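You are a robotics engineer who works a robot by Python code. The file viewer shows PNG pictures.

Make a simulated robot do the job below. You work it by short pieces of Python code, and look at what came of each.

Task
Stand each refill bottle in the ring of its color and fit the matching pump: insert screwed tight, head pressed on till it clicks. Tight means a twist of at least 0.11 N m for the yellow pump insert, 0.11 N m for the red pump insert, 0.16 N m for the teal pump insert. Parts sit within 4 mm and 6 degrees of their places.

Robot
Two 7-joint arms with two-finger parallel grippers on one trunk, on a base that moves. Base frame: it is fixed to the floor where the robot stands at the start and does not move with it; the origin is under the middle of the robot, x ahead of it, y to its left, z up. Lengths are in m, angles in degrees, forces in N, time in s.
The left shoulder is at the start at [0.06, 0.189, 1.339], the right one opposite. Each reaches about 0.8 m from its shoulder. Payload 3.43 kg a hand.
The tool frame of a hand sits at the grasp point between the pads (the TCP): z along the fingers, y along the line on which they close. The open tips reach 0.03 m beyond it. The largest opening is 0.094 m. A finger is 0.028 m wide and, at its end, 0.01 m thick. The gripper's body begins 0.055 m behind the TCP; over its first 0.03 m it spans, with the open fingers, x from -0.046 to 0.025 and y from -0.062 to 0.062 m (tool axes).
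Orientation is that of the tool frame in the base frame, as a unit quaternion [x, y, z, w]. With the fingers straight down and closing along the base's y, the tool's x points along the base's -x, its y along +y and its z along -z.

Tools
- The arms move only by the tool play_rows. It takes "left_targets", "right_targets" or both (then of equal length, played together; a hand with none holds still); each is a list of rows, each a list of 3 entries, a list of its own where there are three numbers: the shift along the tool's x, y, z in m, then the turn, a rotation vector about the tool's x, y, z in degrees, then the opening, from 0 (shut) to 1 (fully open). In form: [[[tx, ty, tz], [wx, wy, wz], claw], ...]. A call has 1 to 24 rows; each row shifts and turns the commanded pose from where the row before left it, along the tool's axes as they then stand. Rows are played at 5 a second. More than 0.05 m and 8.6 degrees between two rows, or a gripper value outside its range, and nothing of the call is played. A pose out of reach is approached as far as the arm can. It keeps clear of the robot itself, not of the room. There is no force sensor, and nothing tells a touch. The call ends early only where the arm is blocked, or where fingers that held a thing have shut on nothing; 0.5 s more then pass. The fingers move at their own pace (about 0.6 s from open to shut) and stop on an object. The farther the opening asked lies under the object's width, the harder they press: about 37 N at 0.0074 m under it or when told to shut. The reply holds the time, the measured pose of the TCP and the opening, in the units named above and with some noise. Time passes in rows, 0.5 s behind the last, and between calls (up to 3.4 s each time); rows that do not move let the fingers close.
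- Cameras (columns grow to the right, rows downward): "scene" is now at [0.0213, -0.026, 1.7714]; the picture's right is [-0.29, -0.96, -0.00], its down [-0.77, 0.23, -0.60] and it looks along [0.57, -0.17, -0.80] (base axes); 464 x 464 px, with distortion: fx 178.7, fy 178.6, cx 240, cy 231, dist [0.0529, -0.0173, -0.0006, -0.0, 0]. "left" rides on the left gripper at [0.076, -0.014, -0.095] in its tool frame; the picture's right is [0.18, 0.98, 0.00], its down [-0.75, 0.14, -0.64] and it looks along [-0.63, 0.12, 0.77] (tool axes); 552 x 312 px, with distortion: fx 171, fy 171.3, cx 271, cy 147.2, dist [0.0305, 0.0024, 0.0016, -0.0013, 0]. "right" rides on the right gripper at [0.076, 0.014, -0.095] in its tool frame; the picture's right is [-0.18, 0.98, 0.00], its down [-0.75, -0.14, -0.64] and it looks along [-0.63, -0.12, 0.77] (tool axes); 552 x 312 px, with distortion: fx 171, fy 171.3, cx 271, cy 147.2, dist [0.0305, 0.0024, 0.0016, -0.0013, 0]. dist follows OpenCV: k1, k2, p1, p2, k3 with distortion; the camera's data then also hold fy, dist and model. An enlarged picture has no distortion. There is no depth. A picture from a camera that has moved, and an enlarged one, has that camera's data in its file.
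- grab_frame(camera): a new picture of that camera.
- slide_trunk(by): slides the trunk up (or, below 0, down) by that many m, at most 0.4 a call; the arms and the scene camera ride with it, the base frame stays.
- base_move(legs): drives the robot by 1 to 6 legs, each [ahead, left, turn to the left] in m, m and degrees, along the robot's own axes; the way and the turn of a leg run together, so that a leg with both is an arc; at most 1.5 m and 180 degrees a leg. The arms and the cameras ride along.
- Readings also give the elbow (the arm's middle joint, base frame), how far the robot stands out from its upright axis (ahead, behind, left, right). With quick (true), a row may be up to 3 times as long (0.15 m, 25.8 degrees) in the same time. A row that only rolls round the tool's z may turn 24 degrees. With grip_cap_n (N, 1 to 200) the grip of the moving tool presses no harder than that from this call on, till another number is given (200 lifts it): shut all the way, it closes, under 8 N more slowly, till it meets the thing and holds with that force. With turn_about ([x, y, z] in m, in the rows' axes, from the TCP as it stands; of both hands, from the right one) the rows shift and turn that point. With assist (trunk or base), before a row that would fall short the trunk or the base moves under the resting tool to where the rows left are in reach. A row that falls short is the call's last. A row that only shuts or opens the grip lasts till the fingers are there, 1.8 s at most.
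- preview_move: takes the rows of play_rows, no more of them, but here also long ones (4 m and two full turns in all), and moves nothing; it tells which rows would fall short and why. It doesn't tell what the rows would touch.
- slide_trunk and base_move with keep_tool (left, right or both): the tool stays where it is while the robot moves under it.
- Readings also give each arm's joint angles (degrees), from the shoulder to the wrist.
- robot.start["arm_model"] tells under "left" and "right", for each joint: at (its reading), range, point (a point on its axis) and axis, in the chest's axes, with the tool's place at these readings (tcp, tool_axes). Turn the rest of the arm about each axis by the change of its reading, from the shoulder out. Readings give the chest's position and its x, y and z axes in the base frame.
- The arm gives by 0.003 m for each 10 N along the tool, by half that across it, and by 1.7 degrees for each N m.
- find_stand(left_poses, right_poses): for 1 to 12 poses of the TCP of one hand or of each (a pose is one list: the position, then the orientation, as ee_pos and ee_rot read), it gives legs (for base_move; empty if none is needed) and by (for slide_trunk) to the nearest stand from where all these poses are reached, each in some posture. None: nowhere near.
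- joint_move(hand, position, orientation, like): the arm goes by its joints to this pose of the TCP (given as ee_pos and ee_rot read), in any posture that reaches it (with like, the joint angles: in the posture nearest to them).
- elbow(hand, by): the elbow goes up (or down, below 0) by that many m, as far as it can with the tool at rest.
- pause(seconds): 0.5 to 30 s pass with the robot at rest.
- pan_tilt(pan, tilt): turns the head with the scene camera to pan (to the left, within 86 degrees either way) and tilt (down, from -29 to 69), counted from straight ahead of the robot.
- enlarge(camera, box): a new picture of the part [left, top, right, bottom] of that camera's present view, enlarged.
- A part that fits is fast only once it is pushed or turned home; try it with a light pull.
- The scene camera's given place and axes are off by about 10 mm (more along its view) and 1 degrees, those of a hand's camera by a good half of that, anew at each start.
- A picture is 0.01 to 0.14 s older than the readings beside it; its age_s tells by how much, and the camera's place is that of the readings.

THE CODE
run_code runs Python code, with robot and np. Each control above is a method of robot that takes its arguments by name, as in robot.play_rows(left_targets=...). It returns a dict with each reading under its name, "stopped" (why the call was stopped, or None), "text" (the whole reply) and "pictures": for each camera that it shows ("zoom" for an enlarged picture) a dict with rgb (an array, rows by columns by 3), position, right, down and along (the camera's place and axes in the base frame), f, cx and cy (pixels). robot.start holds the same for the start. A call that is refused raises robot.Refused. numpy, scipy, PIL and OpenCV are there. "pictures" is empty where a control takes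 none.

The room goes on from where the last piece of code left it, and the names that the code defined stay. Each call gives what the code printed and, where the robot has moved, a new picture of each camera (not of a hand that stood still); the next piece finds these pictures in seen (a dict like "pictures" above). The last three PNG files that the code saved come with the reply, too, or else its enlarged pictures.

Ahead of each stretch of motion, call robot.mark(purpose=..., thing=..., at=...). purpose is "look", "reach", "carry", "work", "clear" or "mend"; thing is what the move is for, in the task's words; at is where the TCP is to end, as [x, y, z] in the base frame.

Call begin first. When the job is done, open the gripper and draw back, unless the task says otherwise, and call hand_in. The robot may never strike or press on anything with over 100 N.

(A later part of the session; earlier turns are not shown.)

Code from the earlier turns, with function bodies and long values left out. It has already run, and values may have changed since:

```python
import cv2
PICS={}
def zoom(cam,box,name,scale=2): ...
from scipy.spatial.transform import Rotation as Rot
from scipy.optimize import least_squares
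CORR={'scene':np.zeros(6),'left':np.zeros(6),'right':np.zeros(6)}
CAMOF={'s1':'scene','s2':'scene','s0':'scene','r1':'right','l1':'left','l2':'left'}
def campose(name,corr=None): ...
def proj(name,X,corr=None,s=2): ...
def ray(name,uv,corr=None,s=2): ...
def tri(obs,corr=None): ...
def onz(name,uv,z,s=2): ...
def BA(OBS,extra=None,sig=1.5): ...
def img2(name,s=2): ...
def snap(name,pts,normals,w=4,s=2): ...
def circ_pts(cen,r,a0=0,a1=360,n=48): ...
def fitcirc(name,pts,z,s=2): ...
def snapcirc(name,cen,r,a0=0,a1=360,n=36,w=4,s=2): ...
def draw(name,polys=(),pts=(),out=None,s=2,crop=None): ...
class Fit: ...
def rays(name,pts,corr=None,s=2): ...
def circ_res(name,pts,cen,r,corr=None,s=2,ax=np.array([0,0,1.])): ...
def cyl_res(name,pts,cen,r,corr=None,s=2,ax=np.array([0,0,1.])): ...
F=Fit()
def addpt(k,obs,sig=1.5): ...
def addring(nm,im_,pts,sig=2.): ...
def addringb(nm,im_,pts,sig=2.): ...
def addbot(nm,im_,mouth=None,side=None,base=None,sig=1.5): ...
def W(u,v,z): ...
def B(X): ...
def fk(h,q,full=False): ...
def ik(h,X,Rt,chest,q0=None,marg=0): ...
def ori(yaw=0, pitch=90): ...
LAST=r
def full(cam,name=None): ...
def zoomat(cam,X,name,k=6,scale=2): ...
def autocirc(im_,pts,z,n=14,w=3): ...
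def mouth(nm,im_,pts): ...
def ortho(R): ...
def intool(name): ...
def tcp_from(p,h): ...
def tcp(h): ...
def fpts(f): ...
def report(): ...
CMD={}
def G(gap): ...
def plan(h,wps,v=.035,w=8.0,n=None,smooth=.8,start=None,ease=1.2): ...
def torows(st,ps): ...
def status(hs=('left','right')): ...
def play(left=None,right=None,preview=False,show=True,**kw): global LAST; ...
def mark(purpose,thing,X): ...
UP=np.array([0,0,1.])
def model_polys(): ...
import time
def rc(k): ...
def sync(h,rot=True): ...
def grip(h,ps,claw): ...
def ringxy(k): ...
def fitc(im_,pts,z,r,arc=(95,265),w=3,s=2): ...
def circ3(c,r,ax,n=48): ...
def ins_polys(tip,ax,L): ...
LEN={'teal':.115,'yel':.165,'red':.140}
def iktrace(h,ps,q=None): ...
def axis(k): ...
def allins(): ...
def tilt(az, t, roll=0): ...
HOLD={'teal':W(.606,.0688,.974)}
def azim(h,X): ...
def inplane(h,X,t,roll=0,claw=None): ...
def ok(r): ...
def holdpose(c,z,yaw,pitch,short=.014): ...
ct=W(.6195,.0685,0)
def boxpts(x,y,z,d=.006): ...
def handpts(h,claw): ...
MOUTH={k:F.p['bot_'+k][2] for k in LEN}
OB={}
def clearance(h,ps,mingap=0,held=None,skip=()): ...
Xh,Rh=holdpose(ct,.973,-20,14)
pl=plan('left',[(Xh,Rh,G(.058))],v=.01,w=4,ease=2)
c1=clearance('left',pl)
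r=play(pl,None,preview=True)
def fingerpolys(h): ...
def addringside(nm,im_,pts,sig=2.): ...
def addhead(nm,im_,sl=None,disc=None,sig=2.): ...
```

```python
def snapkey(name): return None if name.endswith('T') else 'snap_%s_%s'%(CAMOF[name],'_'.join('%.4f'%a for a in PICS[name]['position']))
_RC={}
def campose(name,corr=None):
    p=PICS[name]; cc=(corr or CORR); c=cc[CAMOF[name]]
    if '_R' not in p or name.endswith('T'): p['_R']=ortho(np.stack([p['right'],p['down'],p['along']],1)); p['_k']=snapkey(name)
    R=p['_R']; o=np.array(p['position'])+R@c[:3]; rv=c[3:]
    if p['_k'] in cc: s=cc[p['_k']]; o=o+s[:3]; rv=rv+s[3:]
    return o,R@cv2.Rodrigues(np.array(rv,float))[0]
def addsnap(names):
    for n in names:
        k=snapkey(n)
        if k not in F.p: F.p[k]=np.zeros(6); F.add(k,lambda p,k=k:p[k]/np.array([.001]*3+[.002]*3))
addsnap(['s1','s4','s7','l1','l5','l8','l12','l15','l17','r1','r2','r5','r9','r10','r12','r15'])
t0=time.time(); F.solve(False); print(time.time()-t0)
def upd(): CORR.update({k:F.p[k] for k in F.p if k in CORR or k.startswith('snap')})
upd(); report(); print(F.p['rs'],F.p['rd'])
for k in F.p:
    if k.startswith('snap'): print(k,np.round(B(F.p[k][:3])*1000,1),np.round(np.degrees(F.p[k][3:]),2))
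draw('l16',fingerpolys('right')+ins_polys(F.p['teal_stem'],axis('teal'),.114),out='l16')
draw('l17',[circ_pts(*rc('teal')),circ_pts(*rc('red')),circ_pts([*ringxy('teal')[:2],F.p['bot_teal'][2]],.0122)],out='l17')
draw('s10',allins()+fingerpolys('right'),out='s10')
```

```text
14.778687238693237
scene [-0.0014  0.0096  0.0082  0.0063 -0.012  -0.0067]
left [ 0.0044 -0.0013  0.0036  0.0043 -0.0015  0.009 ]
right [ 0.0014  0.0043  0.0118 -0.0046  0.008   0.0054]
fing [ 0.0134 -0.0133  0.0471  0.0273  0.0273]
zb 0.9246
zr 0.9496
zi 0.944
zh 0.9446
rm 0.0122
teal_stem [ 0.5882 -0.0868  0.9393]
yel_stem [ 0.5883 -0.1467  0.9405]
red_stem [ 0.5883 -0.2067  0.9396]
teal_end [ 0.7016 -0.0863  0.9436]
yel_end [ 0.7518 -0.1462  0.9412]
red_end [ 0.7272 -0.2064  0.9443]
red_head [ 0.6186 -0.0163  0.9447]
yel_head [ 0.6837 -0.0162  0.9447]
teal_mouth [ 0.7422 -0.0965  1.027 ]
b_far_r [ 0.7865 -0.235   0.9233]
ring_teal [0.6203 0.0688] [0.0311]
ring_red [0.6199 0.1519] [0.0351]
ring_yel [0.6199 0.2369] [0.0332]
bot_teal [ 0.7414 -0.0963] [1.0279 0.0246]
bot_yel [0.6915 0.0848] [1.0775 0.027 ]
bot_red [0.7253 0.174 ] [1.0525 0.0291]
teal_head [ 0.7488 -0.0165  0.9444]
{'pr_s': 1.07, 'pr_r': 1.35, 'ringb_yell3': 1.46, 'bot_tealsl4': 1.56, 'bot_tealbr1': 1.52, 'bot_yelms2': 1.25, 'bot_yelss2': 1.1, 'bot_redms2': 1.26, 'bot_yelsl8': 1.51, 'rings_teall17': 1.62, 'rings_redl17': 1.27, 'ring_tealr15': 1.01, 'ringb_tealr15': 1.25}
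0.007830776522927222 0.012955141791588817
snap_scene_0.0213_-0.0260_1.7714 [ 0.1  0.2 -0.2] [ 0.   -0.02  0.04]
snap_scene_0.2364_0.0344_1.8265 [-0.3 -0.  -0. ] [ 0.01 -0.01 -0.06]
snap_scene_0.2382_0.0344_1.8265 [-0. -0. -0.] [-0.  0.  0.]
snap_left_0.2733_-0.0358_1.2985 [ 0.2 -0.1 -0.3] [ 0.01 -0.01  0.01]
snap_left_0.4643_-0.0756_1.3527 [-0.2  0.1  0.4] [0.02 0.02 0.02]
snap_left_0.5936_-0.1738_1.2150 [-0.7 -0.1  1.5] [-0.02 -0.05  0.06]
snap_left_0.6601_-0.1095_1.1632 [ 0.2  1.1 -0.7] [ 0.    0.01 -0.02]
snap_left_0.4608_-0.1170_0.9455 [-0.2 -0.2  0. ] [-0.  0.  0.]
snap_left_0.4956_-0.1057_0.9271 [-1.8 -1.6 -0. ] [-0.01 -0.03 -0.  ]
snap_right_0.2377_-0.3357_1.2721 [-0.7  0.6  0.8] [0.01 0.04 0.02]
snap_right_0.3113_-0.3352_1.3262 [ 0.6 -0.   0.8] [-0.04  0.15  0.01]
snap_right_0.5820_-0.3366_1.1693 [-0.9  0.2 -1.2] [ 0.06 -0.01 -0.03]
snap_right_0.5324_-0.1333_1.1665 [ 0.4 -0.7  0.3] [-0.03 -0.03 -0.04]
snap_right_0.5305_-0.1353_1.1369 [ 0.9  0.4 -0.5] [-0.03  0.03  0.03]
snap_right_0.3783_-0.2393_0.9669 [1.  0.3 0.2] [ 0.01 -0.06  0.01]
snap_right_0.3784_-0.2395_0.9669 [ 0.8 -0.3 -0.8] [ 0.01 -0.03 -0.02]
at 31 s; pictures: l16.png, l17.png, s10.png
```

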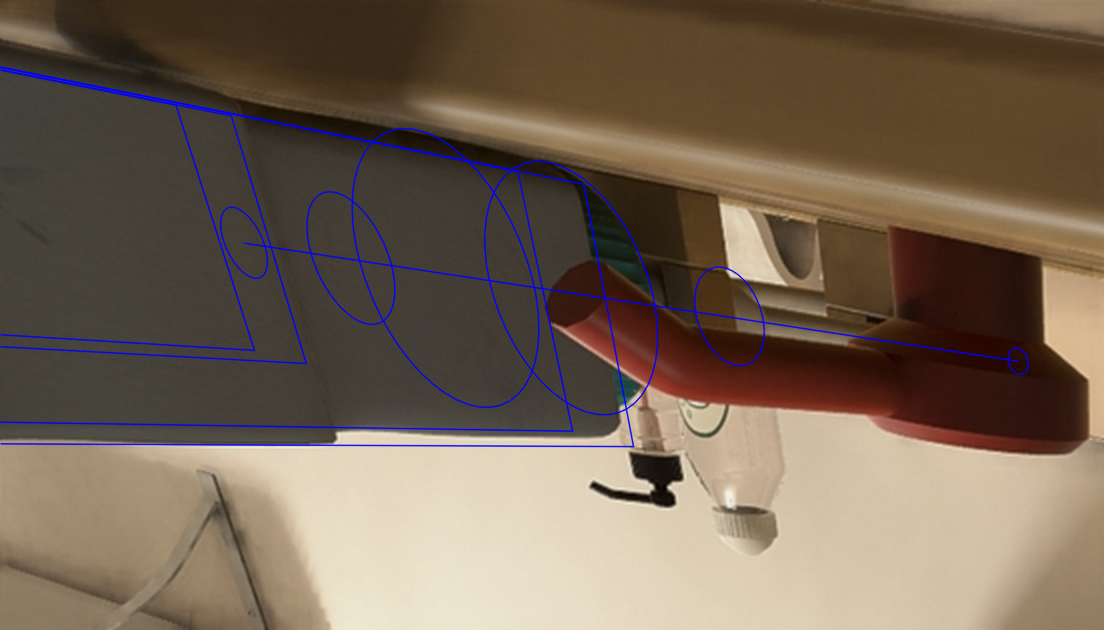

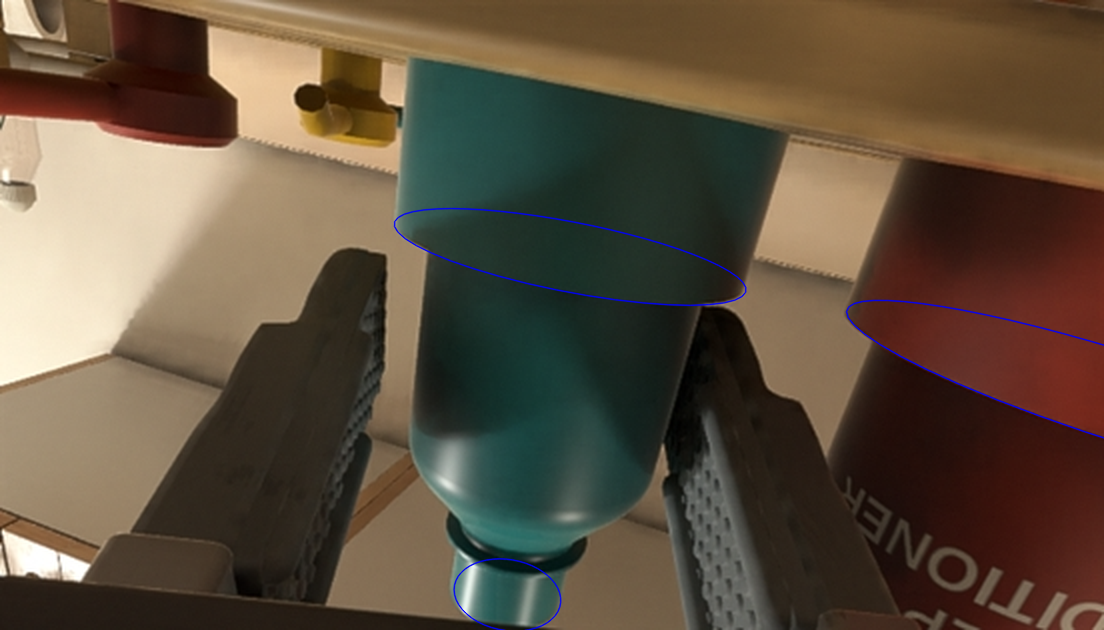

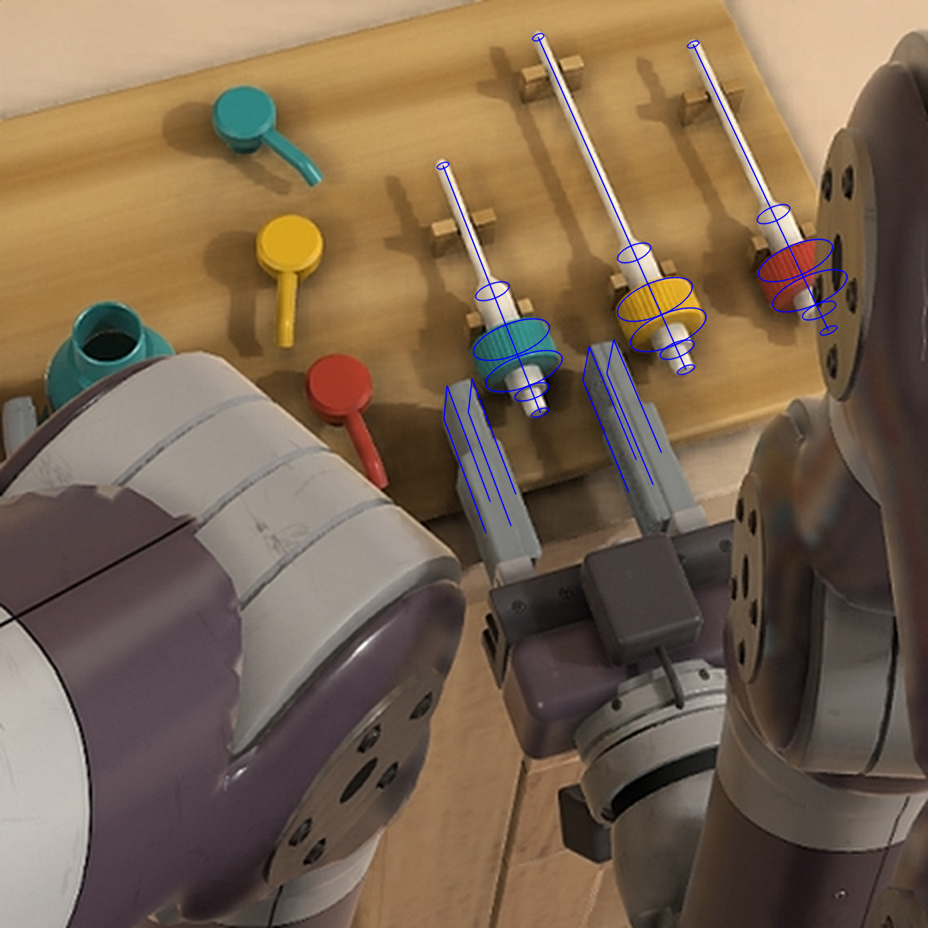

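```python
TIP=F.p['fing'][3]; zb=F.p['zb']; zr=F.p['zr']; MOUTH={k:F.p['bot_'+k][2] for k in LEN}
def tcp_pic(name):
    h=CAMOF[name]; o,R=campose(name); oT,RT=campose(intool(name)); Rt=R@RT.T; return o-Rt@oT,Rt
def status(hs=('left','right')):
    for h in hs:
        X,R=tcp(h); E=np.array(LAST[h+'_ee_pos'])
        print(h,'cmd',B(CMD[h][0]),'cam-cmd',np.round(B(X-CMD[h][0])*1000,1),'ee-cmd',np.round(B(E-CMD[h][0])*1000,1),'deg',np.round(B(np.degrees(Rot.from_matrix(R@CMD[h][1].T).as_rotvec())),2),np.round(B(np.degrees((Rot.from_quat(LAST[h+'_ee_rot'])*Rot.from_matrix(CMD[h][1].T)).as_rotvec())),2),'gap',LAST[h+'_finger_gap'],'q',LAST[h+'_joint angles'])
def sync(h):
    X,R=tcp(h); CMD[h][0]=(X+np.array(LAST[h+'_ee_pos']))/2; CMD[h][1]=ortho(R+Rot.from_quat(LAST[h+'_ee_rot']).as_matrix())
XL,RL=tcp_pic('l17')
s=least_squares(lambda x:cyl_res('l17',[(427,265),(413,400),(695,320),(670,400)],ringxy('teal')+UP*.97+RL[:,1]*x[0],x[1]),[0,.0247],x_scale=.01)
cb=ringxy('teal')+UP*.973+RL[:,1]*s.x[0]; off=RL.T@(cb-XL); print(B(XL),s.x,B(cb),off)
CMD['left'][0]=XL; sync('right')
pl=plan('left',[(XL+RL[:,1]*(off[1]-s.x[0]/2)+W(.001,0,-.001),None,None)],n=4)
gi=W(.5922,-.0867,.9404)
pr=plan('right',[(gi,ori(0,0),G(.042))],v=.01,n=4)
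mark('reach','teal pump insert',gi)
play(grip('left',pl,0),grip('right',pr,0),grip_cap_n=20)
zoomat('scene',W(.6,-.05,.95),'s13',7)
zoomat('left',W(.6,-.07,.94),'l18',3)
```

```text
[0.6047 0.0709 0.9776] [-0.0005  0.0245] [0.6201 0.0683 0.973 ] [0.0007 0.0028 0.016 ]
t 33.1 chest [0.2271, 0.0655, 1.3906]
left cmd [0.6067 0.0738 0.9766] cam-cmd [-0.5  1.8  0.2] ee-cmd [ 1.3  2.4 -0.7] deg [-0.52 -0.    0.04] [-0.5   0.12  0.02] gap 0.0489 q [-47.3, 84.0, 35.3, 71.8, 26.9, -86.0, 5.7]
right cmd [ 0.5922 -0.0867  0.9404] cam-cmd [-0.7  0.4  0.9] ee-cmd [-1.4 -0.4  0.6] deg [ 0.22 -0.03 -0.02] [ 0.32  0.06 -0.  ] gap 0.03 q [17.2, 95.2, 68.9, 26.7, -18.0, -100.3, -3.1]
s13 1244.0 155.5 6.9 (464, 464, 3)
l18 524.5 788.7 438.4 (315, 552, 3)
at 33 s; pictures: scene, right, left, s13.png, l18.png
```

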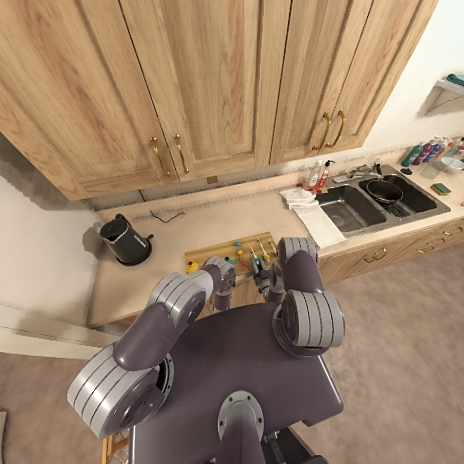

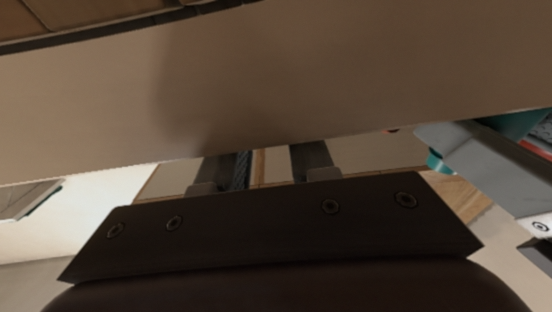

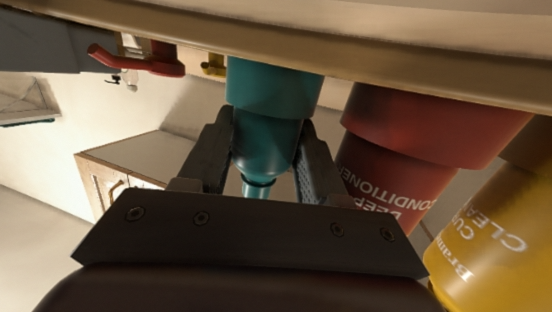

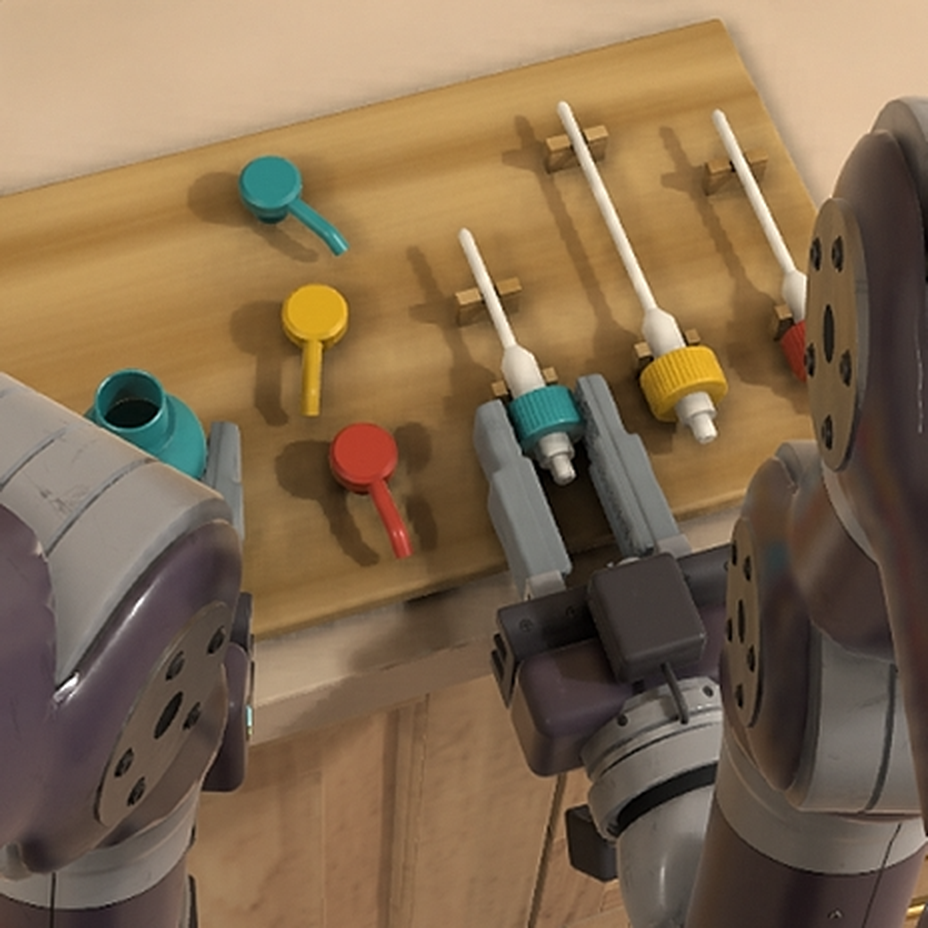

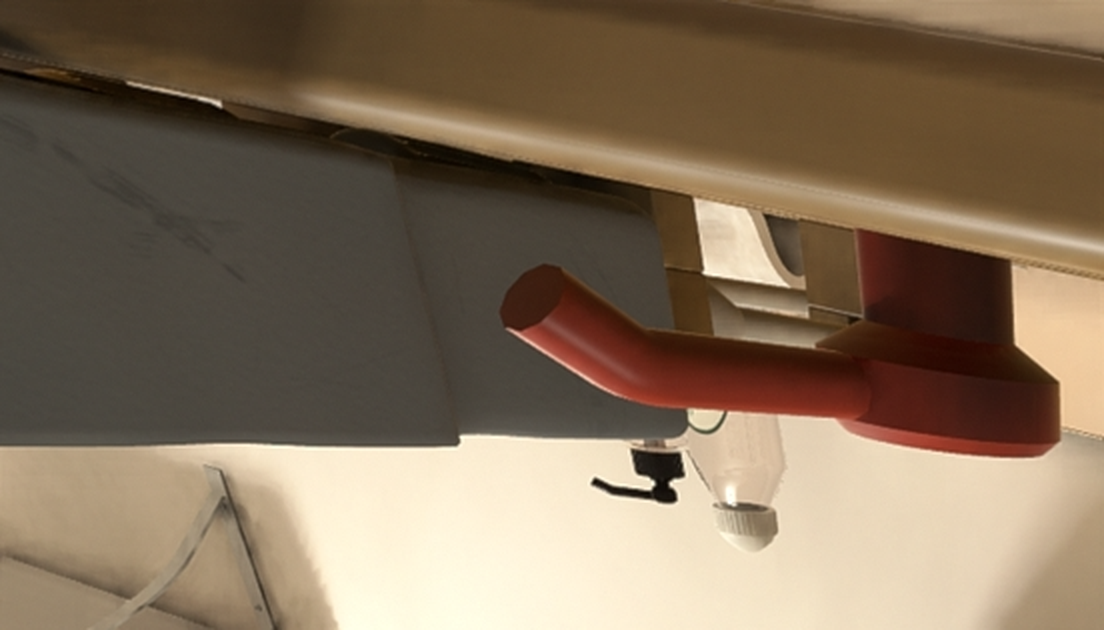

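```python
def heldins(L): return np.concatenate([boxpts((-.003,.003),(-.003,.003),(.05,L)),boxpts((-.016,.016),(-.01,.01),(.014,.029))])
mt=ringxy('teal')+UP*MOUTH['teal']
wr=[(W(.590,-.087,.968),ori(0,2),None),inplane('right',W(.59,-.083,1.03),62,22),inplane('right',W(.595,-.07,1.085),38,50),inplane('right',W(.60,-.052,1.115),24,70),inplane('right',W(.607,-.02,1.145),10,92),inplane('right',W(.615,.035,1.16),0,118),(mt+UP*.122,ori(138),None)]
pr=plan('right',wr,v=.025,w=8.3,smooth=.6,ease=2)
print(len(pr)); iktrace('right',pr)
OB.pop('ins_teal'); c1=clearance('right',pr[1:],.03,heldins(.112)); r=play(None,pr,preview=True)
if ok(r):
    mark('carry','teal pump insert',mt+UP*.022); play(None,pr)
    zoom('right',[190,30,365,150],'r17');CAMOF['r17']='right'
    zoomat('scene',mt+UP*.02,'s14',7)
    zoom('left',[190,90,350,200],'l19');CAMOF['l19']='left'
```

```text
24
[ 0.5918 -0.0867  0.9462] [  18.   93.   70.   28.  -19. -100.   -4.] 0.0
[ 0.5907 -0.0868  0.9621] [  18.   86.   75.   32.  -19. -100.   -5.] 0.0
[ 0.59   -0.0862  0.979 ] [ 17.  75.  80.  40. -18. -97. -10.] 0.0
[ 0.59   -0.0854  0.9927] [ 16.  64.  84.  48. -15. -93. -15.] 0.0
[ 0.59   -0.0845  1.0061] [ 13.  54.  86.  57. -10. -88. -20.] 0.0
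[ 0.59   -0.0836  1.0196] [ 10.  45.  86.  65.  -5. -83. -25.] 0.0
[ 0.5904 -0.082   1.0327] [  8.  37.  85.  73.  -2. -76. -31.] 0.0
[ 0.5914 -0.0793  1.0454] [  7.  31.  83.  80.  -2. -69. -37.] 0.0
[ 0.5926 -0.0764  1.0581] [  7.  25.  79.  86.  -3. -60. -42.] 0.0
[ 0.5937 -0.0734  1.0706] [  6.  20.  75.  91.  -2. -51. -48.] 0.0
[ 0.5949 -0.0698  1.0829] [  5.  17.  71.  95.  -1. -42. -54.] 0.0
[ 0.5965 -0.0646  1.0939] [  4.  14.  67.  97.  -1. -33. -60.] 0.0
[ 0.5982 -0.0584  1.1043] [  3.  13.  64.  98.  -1. -24. -65.] 0.0
[ 0.6    -0.0513  1.1144] [  2.  12.  60.  98.  -1. -15. -71.] 0.0
[ 0.6022 -0.0421  1.1242] [  0.  12.  57.  98.  -4.  -6. -74.] 0.0
[ 0.6044 -0.0319  1.1338] [ -1.  21.  40. 106. -13.  -2. -70.] 0.0
[ 0.6067 -0.0206  1.1426] [ -3.  21.  38. 103.   2.   7. -90.] 0.0
[ 0.609  -0.0061  1.1486] [ -5.  22.  36. 101.   1.  13. -95.] 0.0
[0.6114 0.0102 1.1532] [  -8.   24.   34.   99.    1.   19. -100.] 0.0
[0.6138 0.0264 1.1571] [ -10.   26.   32.   96.    0.   24. -105.] 0.0
[0.6161 0.0417 1.1574] [ -12.   27.   31.   94.    0.   27. -110.] 0.0
[0.6182 0.0558 1.1538] [ -14.   29.   30.   93.    0.   28. -116.] 0.0
[0.6198 0.0656 1.1509] [ -16.   30.   30.   92.    0.   28. -121.] 0.0
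[0.6203 0.0688 1.1499] [ -16.   30.   30.   91.    0.   28. -122.] 0.0
right clear mm {'neck_teal': (11.9, 23), 'ins_yel': (15.0, 1), 'counter': (10.6, 1), 'board': (9.9, 1)}
every row is in reach
t 39.9 chest [0.2279, 0.0659, 1.3906]
right cmd [0.6203 0.0688 1.1499] cam-cmd [1.6 0.5 0.2] ee-cmd [0.4 0.6 0.2] deg [ 0.5   0.15 -0.09] [ 0.38  0.17 -0.09] gap 0.03 q [-16.4, 33.8, 22.7, 96.4, 0.8, 27.1, -122.8]
r17 454.0 258.7 307.0 (315, 552, 3)
s14 1242.2 318.4 51.9 (464, 464, 3)
l19 491.4 278.4 163.7 (315, 552, 3)
at 40 s; pictures: scene, right, r17.png, s14.png, l19.png
```

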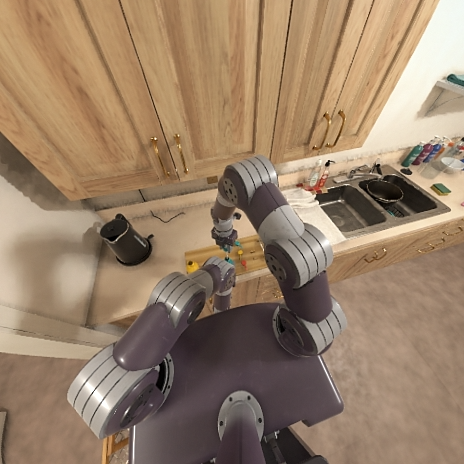

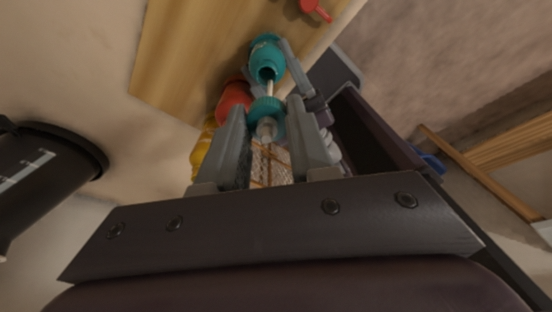

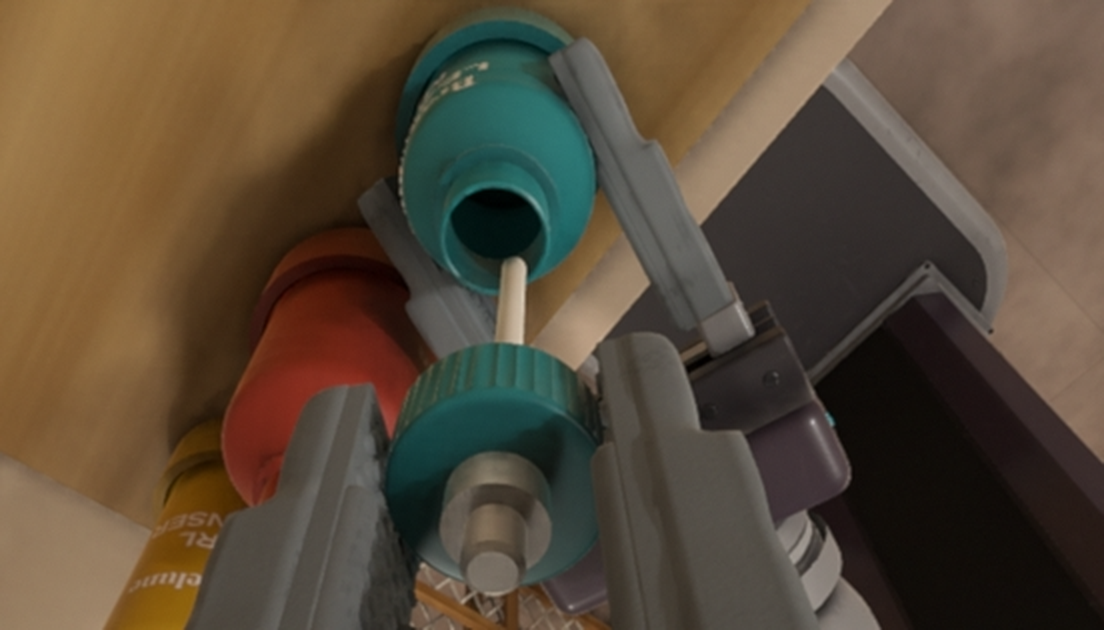

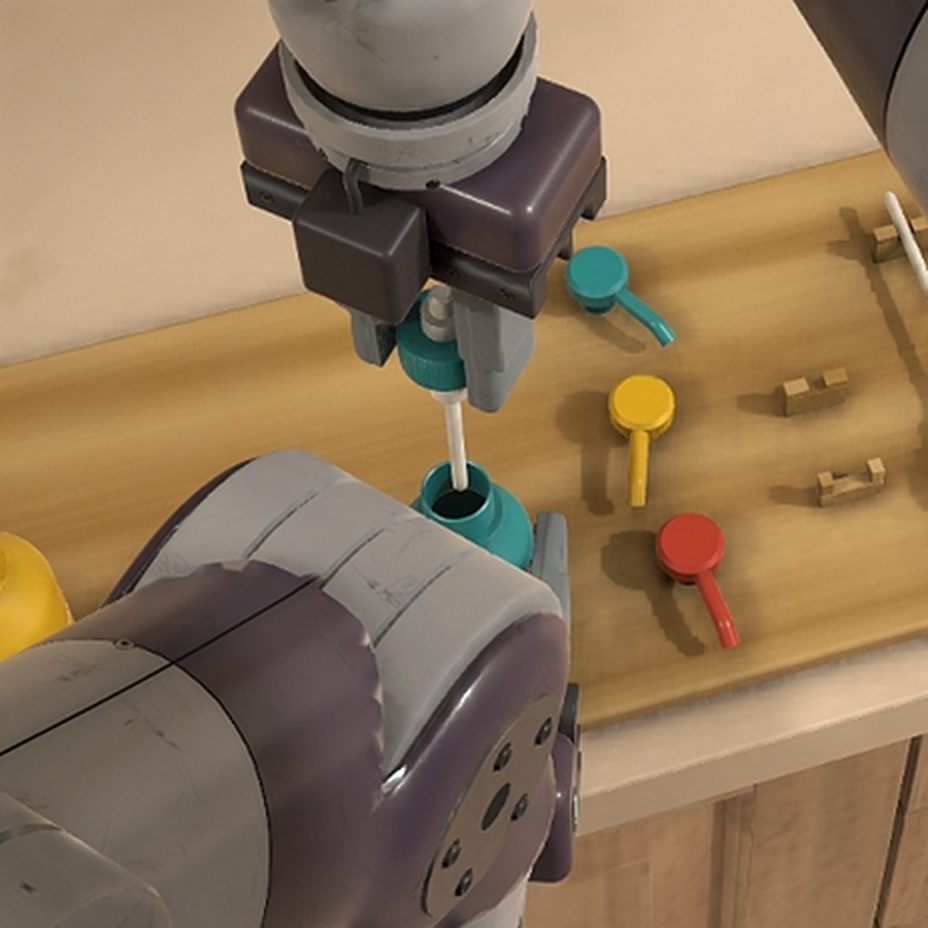

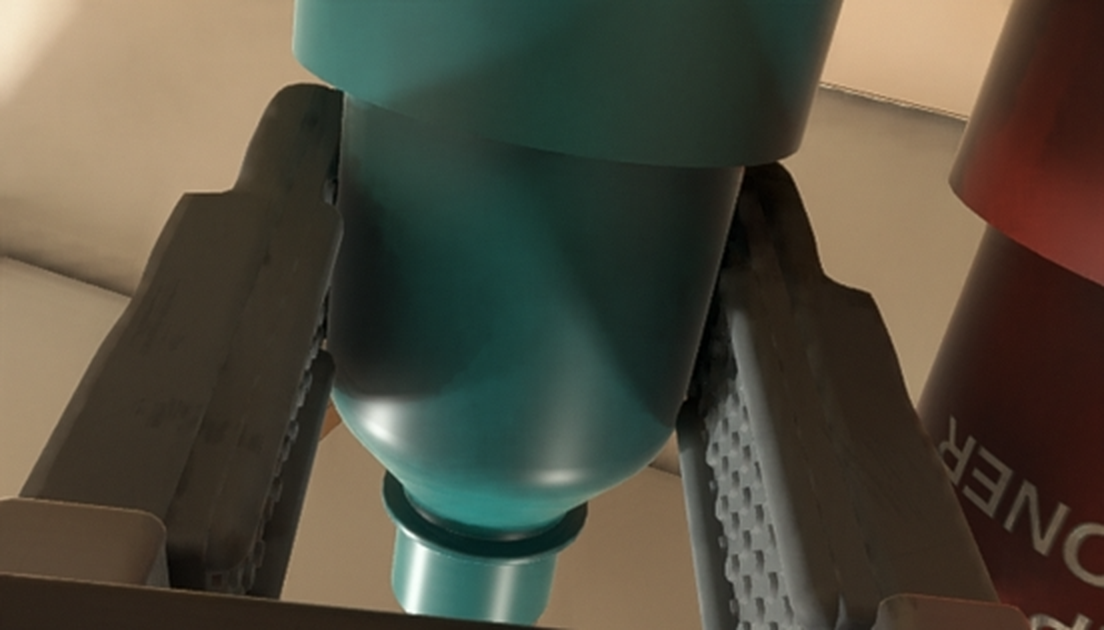

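```python
def fitins(nT,tip,top,bot,end=None,L=.1135,zt=-.003,s=2):
    def un(x):
        a=np.array([x[3],x[4],1.]); a/=np.linalg.norm(a); return x[:3],a
    def f(x):
        T,a=un(x); r=[proj(nT,T,s=s)-tip,circ_res(nT,top,T+a*.0187,x[5],ax=a,s=s)*.7,circ_res(nT,bot,T+a*.032,x[5],ax=a,s=s)*.7,[(x[2]-zt)/.001,(x[5]-.0155)/.0002]]
        if end is not None: r.append(proj(nT,T+a*L,s=s)-end)
        return np.concatenate(r)
    so=least_squares(f,[0,0,zt,0,0,.0155],x_scale=.01); T,a=un(so.x)
    print('tip',T*1000,'tilt deg',np.degrees(a[:2]),'collar bottom',(T+a*.032)*1000,'r',so.x[5],'res',np.round(so.fun,1)); return T,a
nT=intool('r17')
T,a=fitins(nT,(492,573),[(386,480),(495,389),(548,578),(430,408),(560,408)],[(497,343),(440,361),(555,360)],(513,262))
draw(nT,ins_polys(T,a,.1135))
pm=snapcirc('r17',[*fitcirc('r17',[(440,232),(551,234),(493,183),(480,291)],MOUTH['teal'])[0][:2],MOUTH['teal']],.0122,180,440,20,3)
x,e=fitcirc('r17',pm,MOUTH['teal']); XR,RR=tcp_pic('r17'); print('mouth',B([*x[:2],0]),x[2],e,'tcp',B(XR),'tube end',B(XR+RR@(T+a*.1135)))
print('ring',B(fitc('r17',[(398,120),(420,62),(465,28),(510,21),(555,34)],zr,.0311,(250,380),2)[0]))
print('scene mouth',B([*fitcirc('s14',[(421,492),(492,492),(450,461),(457,523)],MOUTH['teal'])[0][:2],0]),'tube end',B(tri({'s14':(460,487),'r17':(513,262)})))
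```

```text
tip [-0.4242 -0.9703 -1.9081] tilt deg [-1.1839  1.3913] collar bottom [-1.0855 -0.1932 30.0756] r 0.015413874826869206 res [ 0.5  2.1 -0.8 -0.7  2.6 -1.1 -1.7  1.6  0.5 -0.1  1.1 -0.4  0.3  0.4]
mouth [0.6221 0.0728 0.    ] 0.011949193383937505 1.1508388898759465 tcp [0.6219 0.0694 1.1502] tube end [0.6183 0.0709 1.0386]
Traceback (most recent call last):
  File "code19", line 6, in fitc
    so=least_squares(lambda x:circ_res(im_,pts,[*x,z],r,s=s),x,x_scale=.01,loss='soft_l1')
  File "code19", line 6, in <lambda>
    so=least_squares(lambda x:circ_res(im_,pts,[*x,z],r,s=s),x,x_scale=.01,loss='soft_l1')
                              ~~~~~~~~^^^^^^^^^^^^^^^^^^^^^^
  File "code6", line 25, in circ_res
    cen=np.array(cen,float); o,d=rays(name,pts,corr,s); X=o+d*(((cen-o)@ax)/(d@ax))[:,None]
                                 ~~~~^^^^^^^^^^^^^^^^^
  File "code6", line 22, in rays
    else: xy=(uv-[p['cx'],p['cy']])/p['f']
              ~~^~~~~~~~~~~~~~~~~~
ValueError: operands could not be broadcast together with shapes (0,) (2,)
at 40 s; pictures: r17T_o.png
```

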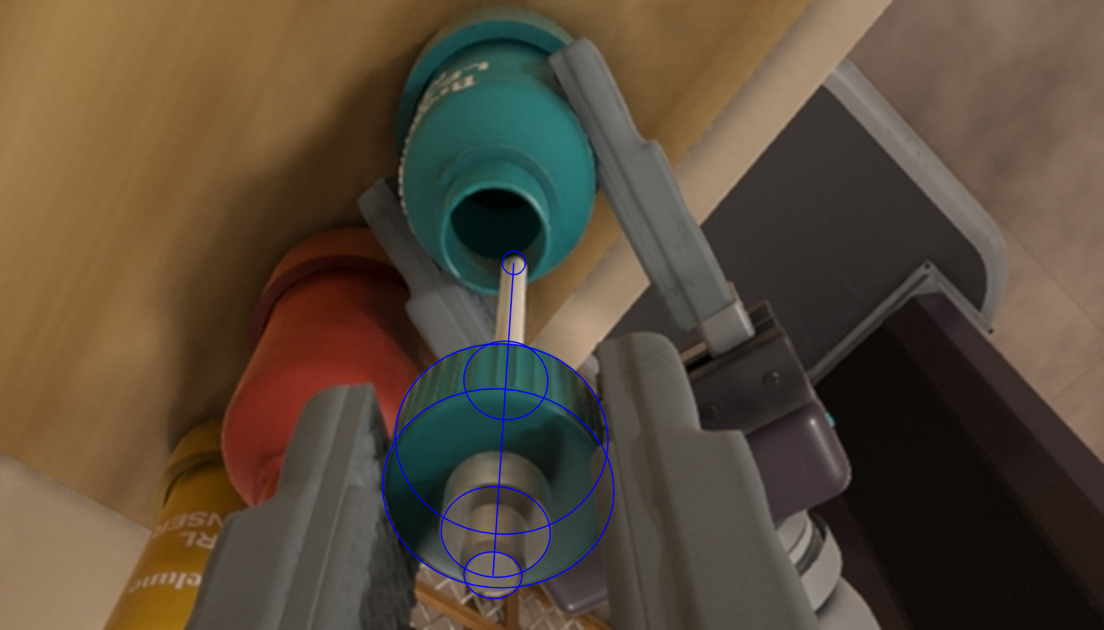

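```python
def lateral(im_,pts,c,lat):
    s=least_squares(lambda x:cyl_res(im_,pts,c+lat*x[0],x[1]),[0,.02],x_scale=.01); return np.round(s.x*1000,2)
XL,RL=tcp_pic('l19'); lat=RL[:,1]*[1,1,0]; c0=ringxy('teal')+UP*.97
print('ring',lateral('l19',[(296,10),(293,45),(842,5),(802,148)],c0,lat))
print('body',lateral('l19',[(342,100),(741,175)],c0,lat))
print('neck',lateral('l19',[(394,545),(392,578),(557,562),(549,603)],c0,lat))
print('before: ring',lateral('l17',[(409,70),(397,220),(785,140),(744,290)],c0,lat),'body',lateral('l17',[(427,265),(695,320)],c0,lat),'neck',lateral('l17',[(454,560),(451,595),(565,572),(558,612)],c0,lat))
print('r17 ring',B([*least_squares(lambda x:circ_res('r17',[(398,120),(420,62),(465,28),(510,21),(555,34)],[*x,zr],.0311),ringxy('teal')[:2],x_scale=.01).x,0]))
print('scene mouth',B([*fitcirc('s14',[(421,492),(492,492),(450,461),(457,523)],MOUTH['teal'])[0][:2],0]),'heads',B(onz('s14',(690,542),F.p['zh'])),B(onz('s14',(642,403),F.p['zh'])))
```

```text
ring [ 1.96 31.07]
body [ 1.95 25.09]
neck [ 3.02 12.57]
before: ring [-0.04 30.58] body [-0.37 24.62] neck [-0.41 12.34]
r17 ring [0.6214 0.071  0.    ]
scene mouth [0.6229 0.0716 0.    ] heads [ 0.6203 -0.015   0.9446] [ 0.6845 -0.0151  0.9446]
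at 40 s; pictures: none, as the robot has not moved
```

```python
def lean(du,dv): return Rot.from_rotvec(np.radians(W(du,dv,0))).as_matrix()
def rollz(R,a): return R@Rot.from_euler('z',a,degrees=True).as_matrix()
Rn=lean(-1.1,.1)@ori(180)
cbT=T+a*.032
d=W(.0002,.0031,0)-Rn@(cbT*[1,1,0])
X0=CMD['right'][0]; Xn=X0+d; Xn[2]=MOUTH['teal']+.030+.010
pr=plan('right',[(X0+d+UP*-.01,lean(-.3,0)@ori(143),None),(Xn,Rn,None)],v=.015,smooth=.3,ease=2)
r=play(None,pr,preview=True); assert ok(r)
play(None,pr)
zoom('right',[200,55,340,150],'r18');CAMOF['r18']='right'
zoomat('scene',mt+UP*.01,'s15',9)
```

```text
every row is in reach
t 41.9 chest [0.2277, 0.0663, 1.3896]
right cmd [0.6216 0.0717 1.0679] cam-cmd [1.1 1.2 0.2] ee-cmd [-1.5  0.5  1.8] deg [ 0.29  0.12 -0.19] [ 0.45  0.23 -0.32] gap 0.03 q [-17.5, 45.8, 25.7, 89.5, -2.4, 19.5, -160.6]
r18 570.5 278.8 305.1 (315, 552, 3)
s15 1601.3 343.4 -9.1 (464, 464, 3)
at 42 s; pictures: scene, right, r18.png, s15.png
```

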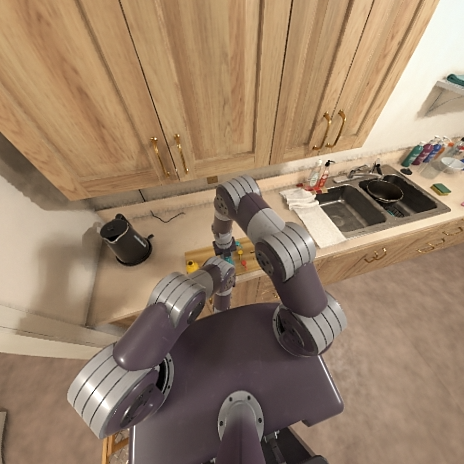

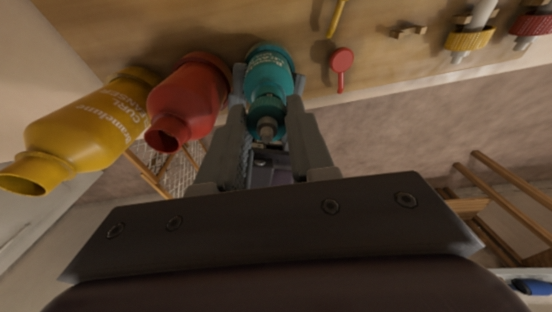

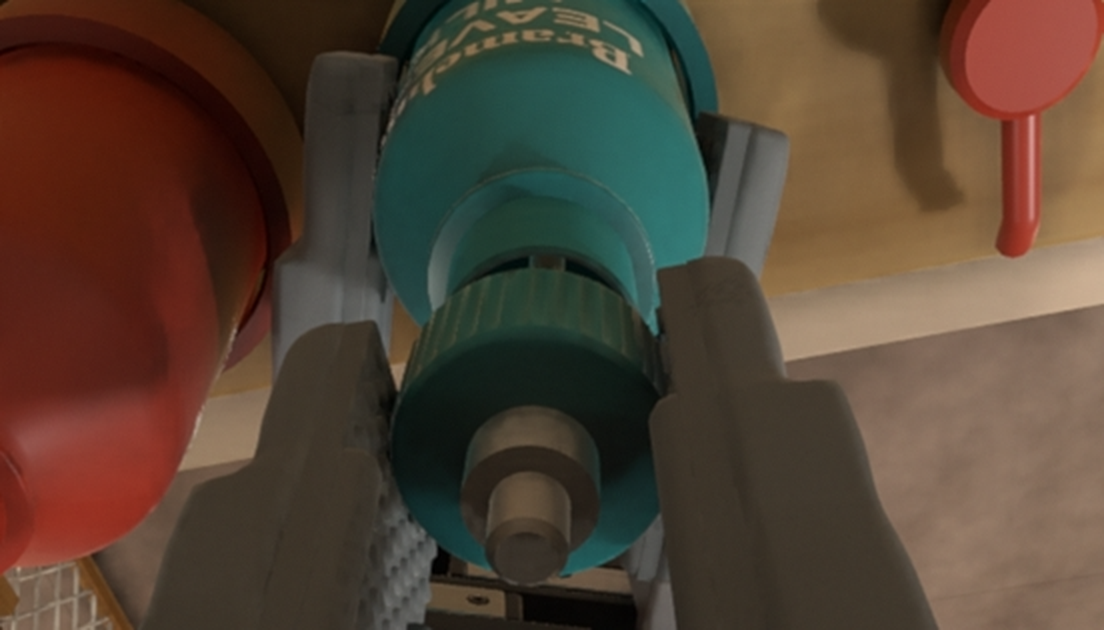

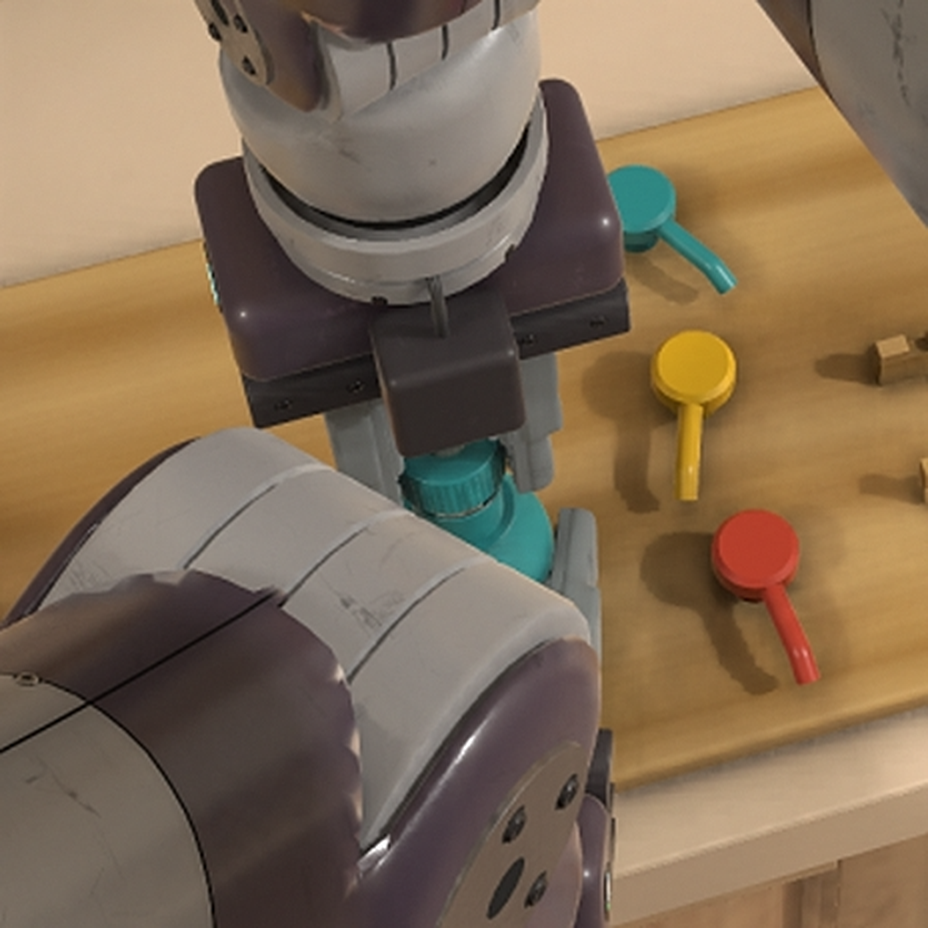

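```python
def snapT(nT,c,r,a0,a1,n=24,w=3): return snapcirc(nT,c,r,a0,a1,n,w)
def fitneck(nT,z0,flange=None,c0=(0,0),arc=70,w=3,rf=.0152,show=True):
    c=np.array([*c0,z0])
    if flange is not None: c=least_squares(lambda x:np.r_[circ_res(nT,flange,x,rf),(x[2]-z0)/.0005],c,x_scale=.01).x
    pts=snapT(nT,c,rf,-arc+10,arc+10,30,w)
    so=least_squares(lambda x:np.r_[circ_res(nT,pts,x[:3],x[3]),(x[2]-z0)/.0005,(x[3]-rf)/.0005],[*c,rf],x_scale=.01,loss='soft_l1')
    print('flange in tool mm',np.round(so.x*1000,2),'res',so.fun.std().round(2)); return so.x
nT=intool('r18')
fl=fitneck(nT,.0570,[(427,280),(445,220),(490,181),(540,167),(600,183),(640,225),(657,280)])
m=least_squares(lambda x:circ_res(nT,[(470,275),(500,256),(545,248),(590,258),(620,280)],[*x,.0405],.0122),[0,0],x_scale=.01); print(m.x*1000,m.fun)
T2,a2=fitins(nT,(526,558),[(392,440),(535,326),(560,575),(450,352),(620,355)],[(538,268),(470,284),(605,288)],None)
draw(nT,ins_polys(T,a,.1135)[:4]+[circ_pts(fl[:3],fl[3]),circ_pts([*m.x,.0405],.0122)])
```

```text
flange in tool mm [ 1.11  0.86 57.01 15.07] res 1.43
[0.6184 0.8639] [ 0.8642 -0.1577 -1.0099  0.0479  0.7301]
tip [-0.0503 -0.8901 -2.2401] tilt deg [-1.7833  1.7648] collar bottom [-1.0463  0.0956 29.7292] r 0.015487451963481575 res [ 0.1  2.2 -0.3 -1.2  2.6 -3.4 -2.4  2.7  2.5  0.6  0.8 -0.1]
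at 42 s; pictures: r18T_o.png
```

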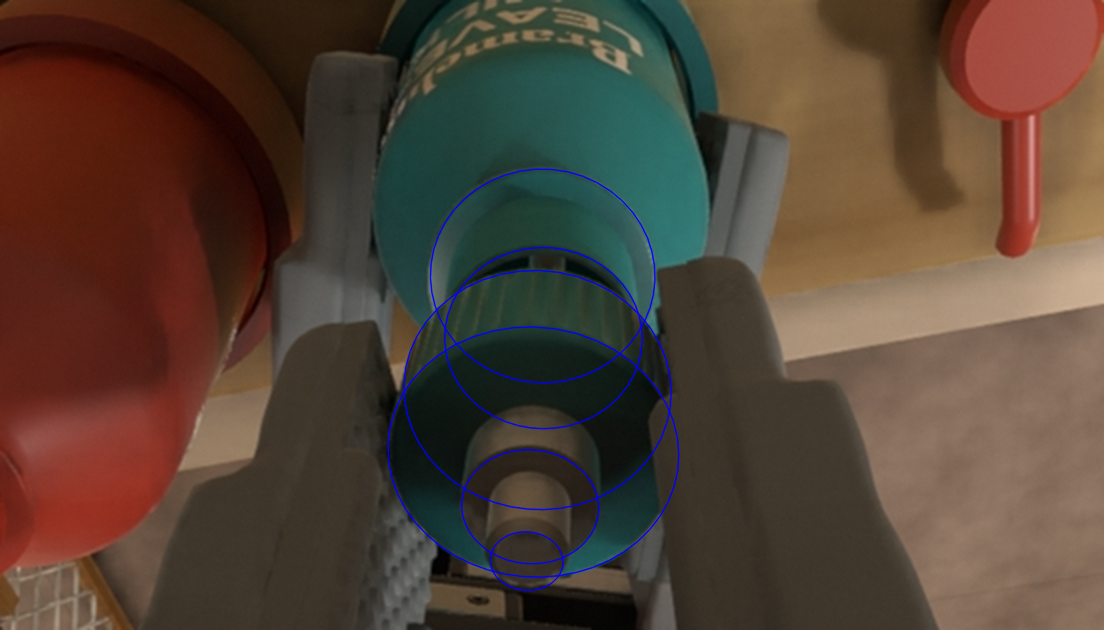

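```python
X0,R0=CMD['right'][:2]
pr=plan('right',[(X0+R0@[.0016,.0008,.004],None,None),(X0+R0@[.0015,.0008,.019],None,None)],v=.006,smooth=.2,ease=1.5)
play(None,pr)
BOX=[215,65,325,150]
zoom('right',BOX,'r19');CAMOF['r19']='right'
zoomat('scene',mt,'s16',9)
zoom('left',[210,145,302,197],'l20');CAMOF['l20']='left'
nT=intool('r19'); draw(nT,ins_polys(T,a,.1135)[:4]+[circ_pts([-.0005,0,.038],.0151)],out='r19')
```

```text
t 43.2 chest [0.2278, 0.0664, 1.3896]
right cmd [0.623  0.0706 1.049 ] cam-cmd [-1.4  0.3  0.3] ee-cmd [-1.6  1.7  1. ] deg [ 0.47 -0.17  0.31] [ 0.54 -0.21  0.27] gap 0.03 q [-17.3, 48.7, 26.2, 87.6, -2.3, 17.6, -161.4]
r19 637.0 279.4 304.1 (315, 552, 3)
s16 1601.3 343.4 -18.2 (464, 464, 3)
l20 1029.9 365.3 14.7 (315, 552, 3)
at 43 s; pictures: scene, right, s16.png, l20.png, r19.png
```

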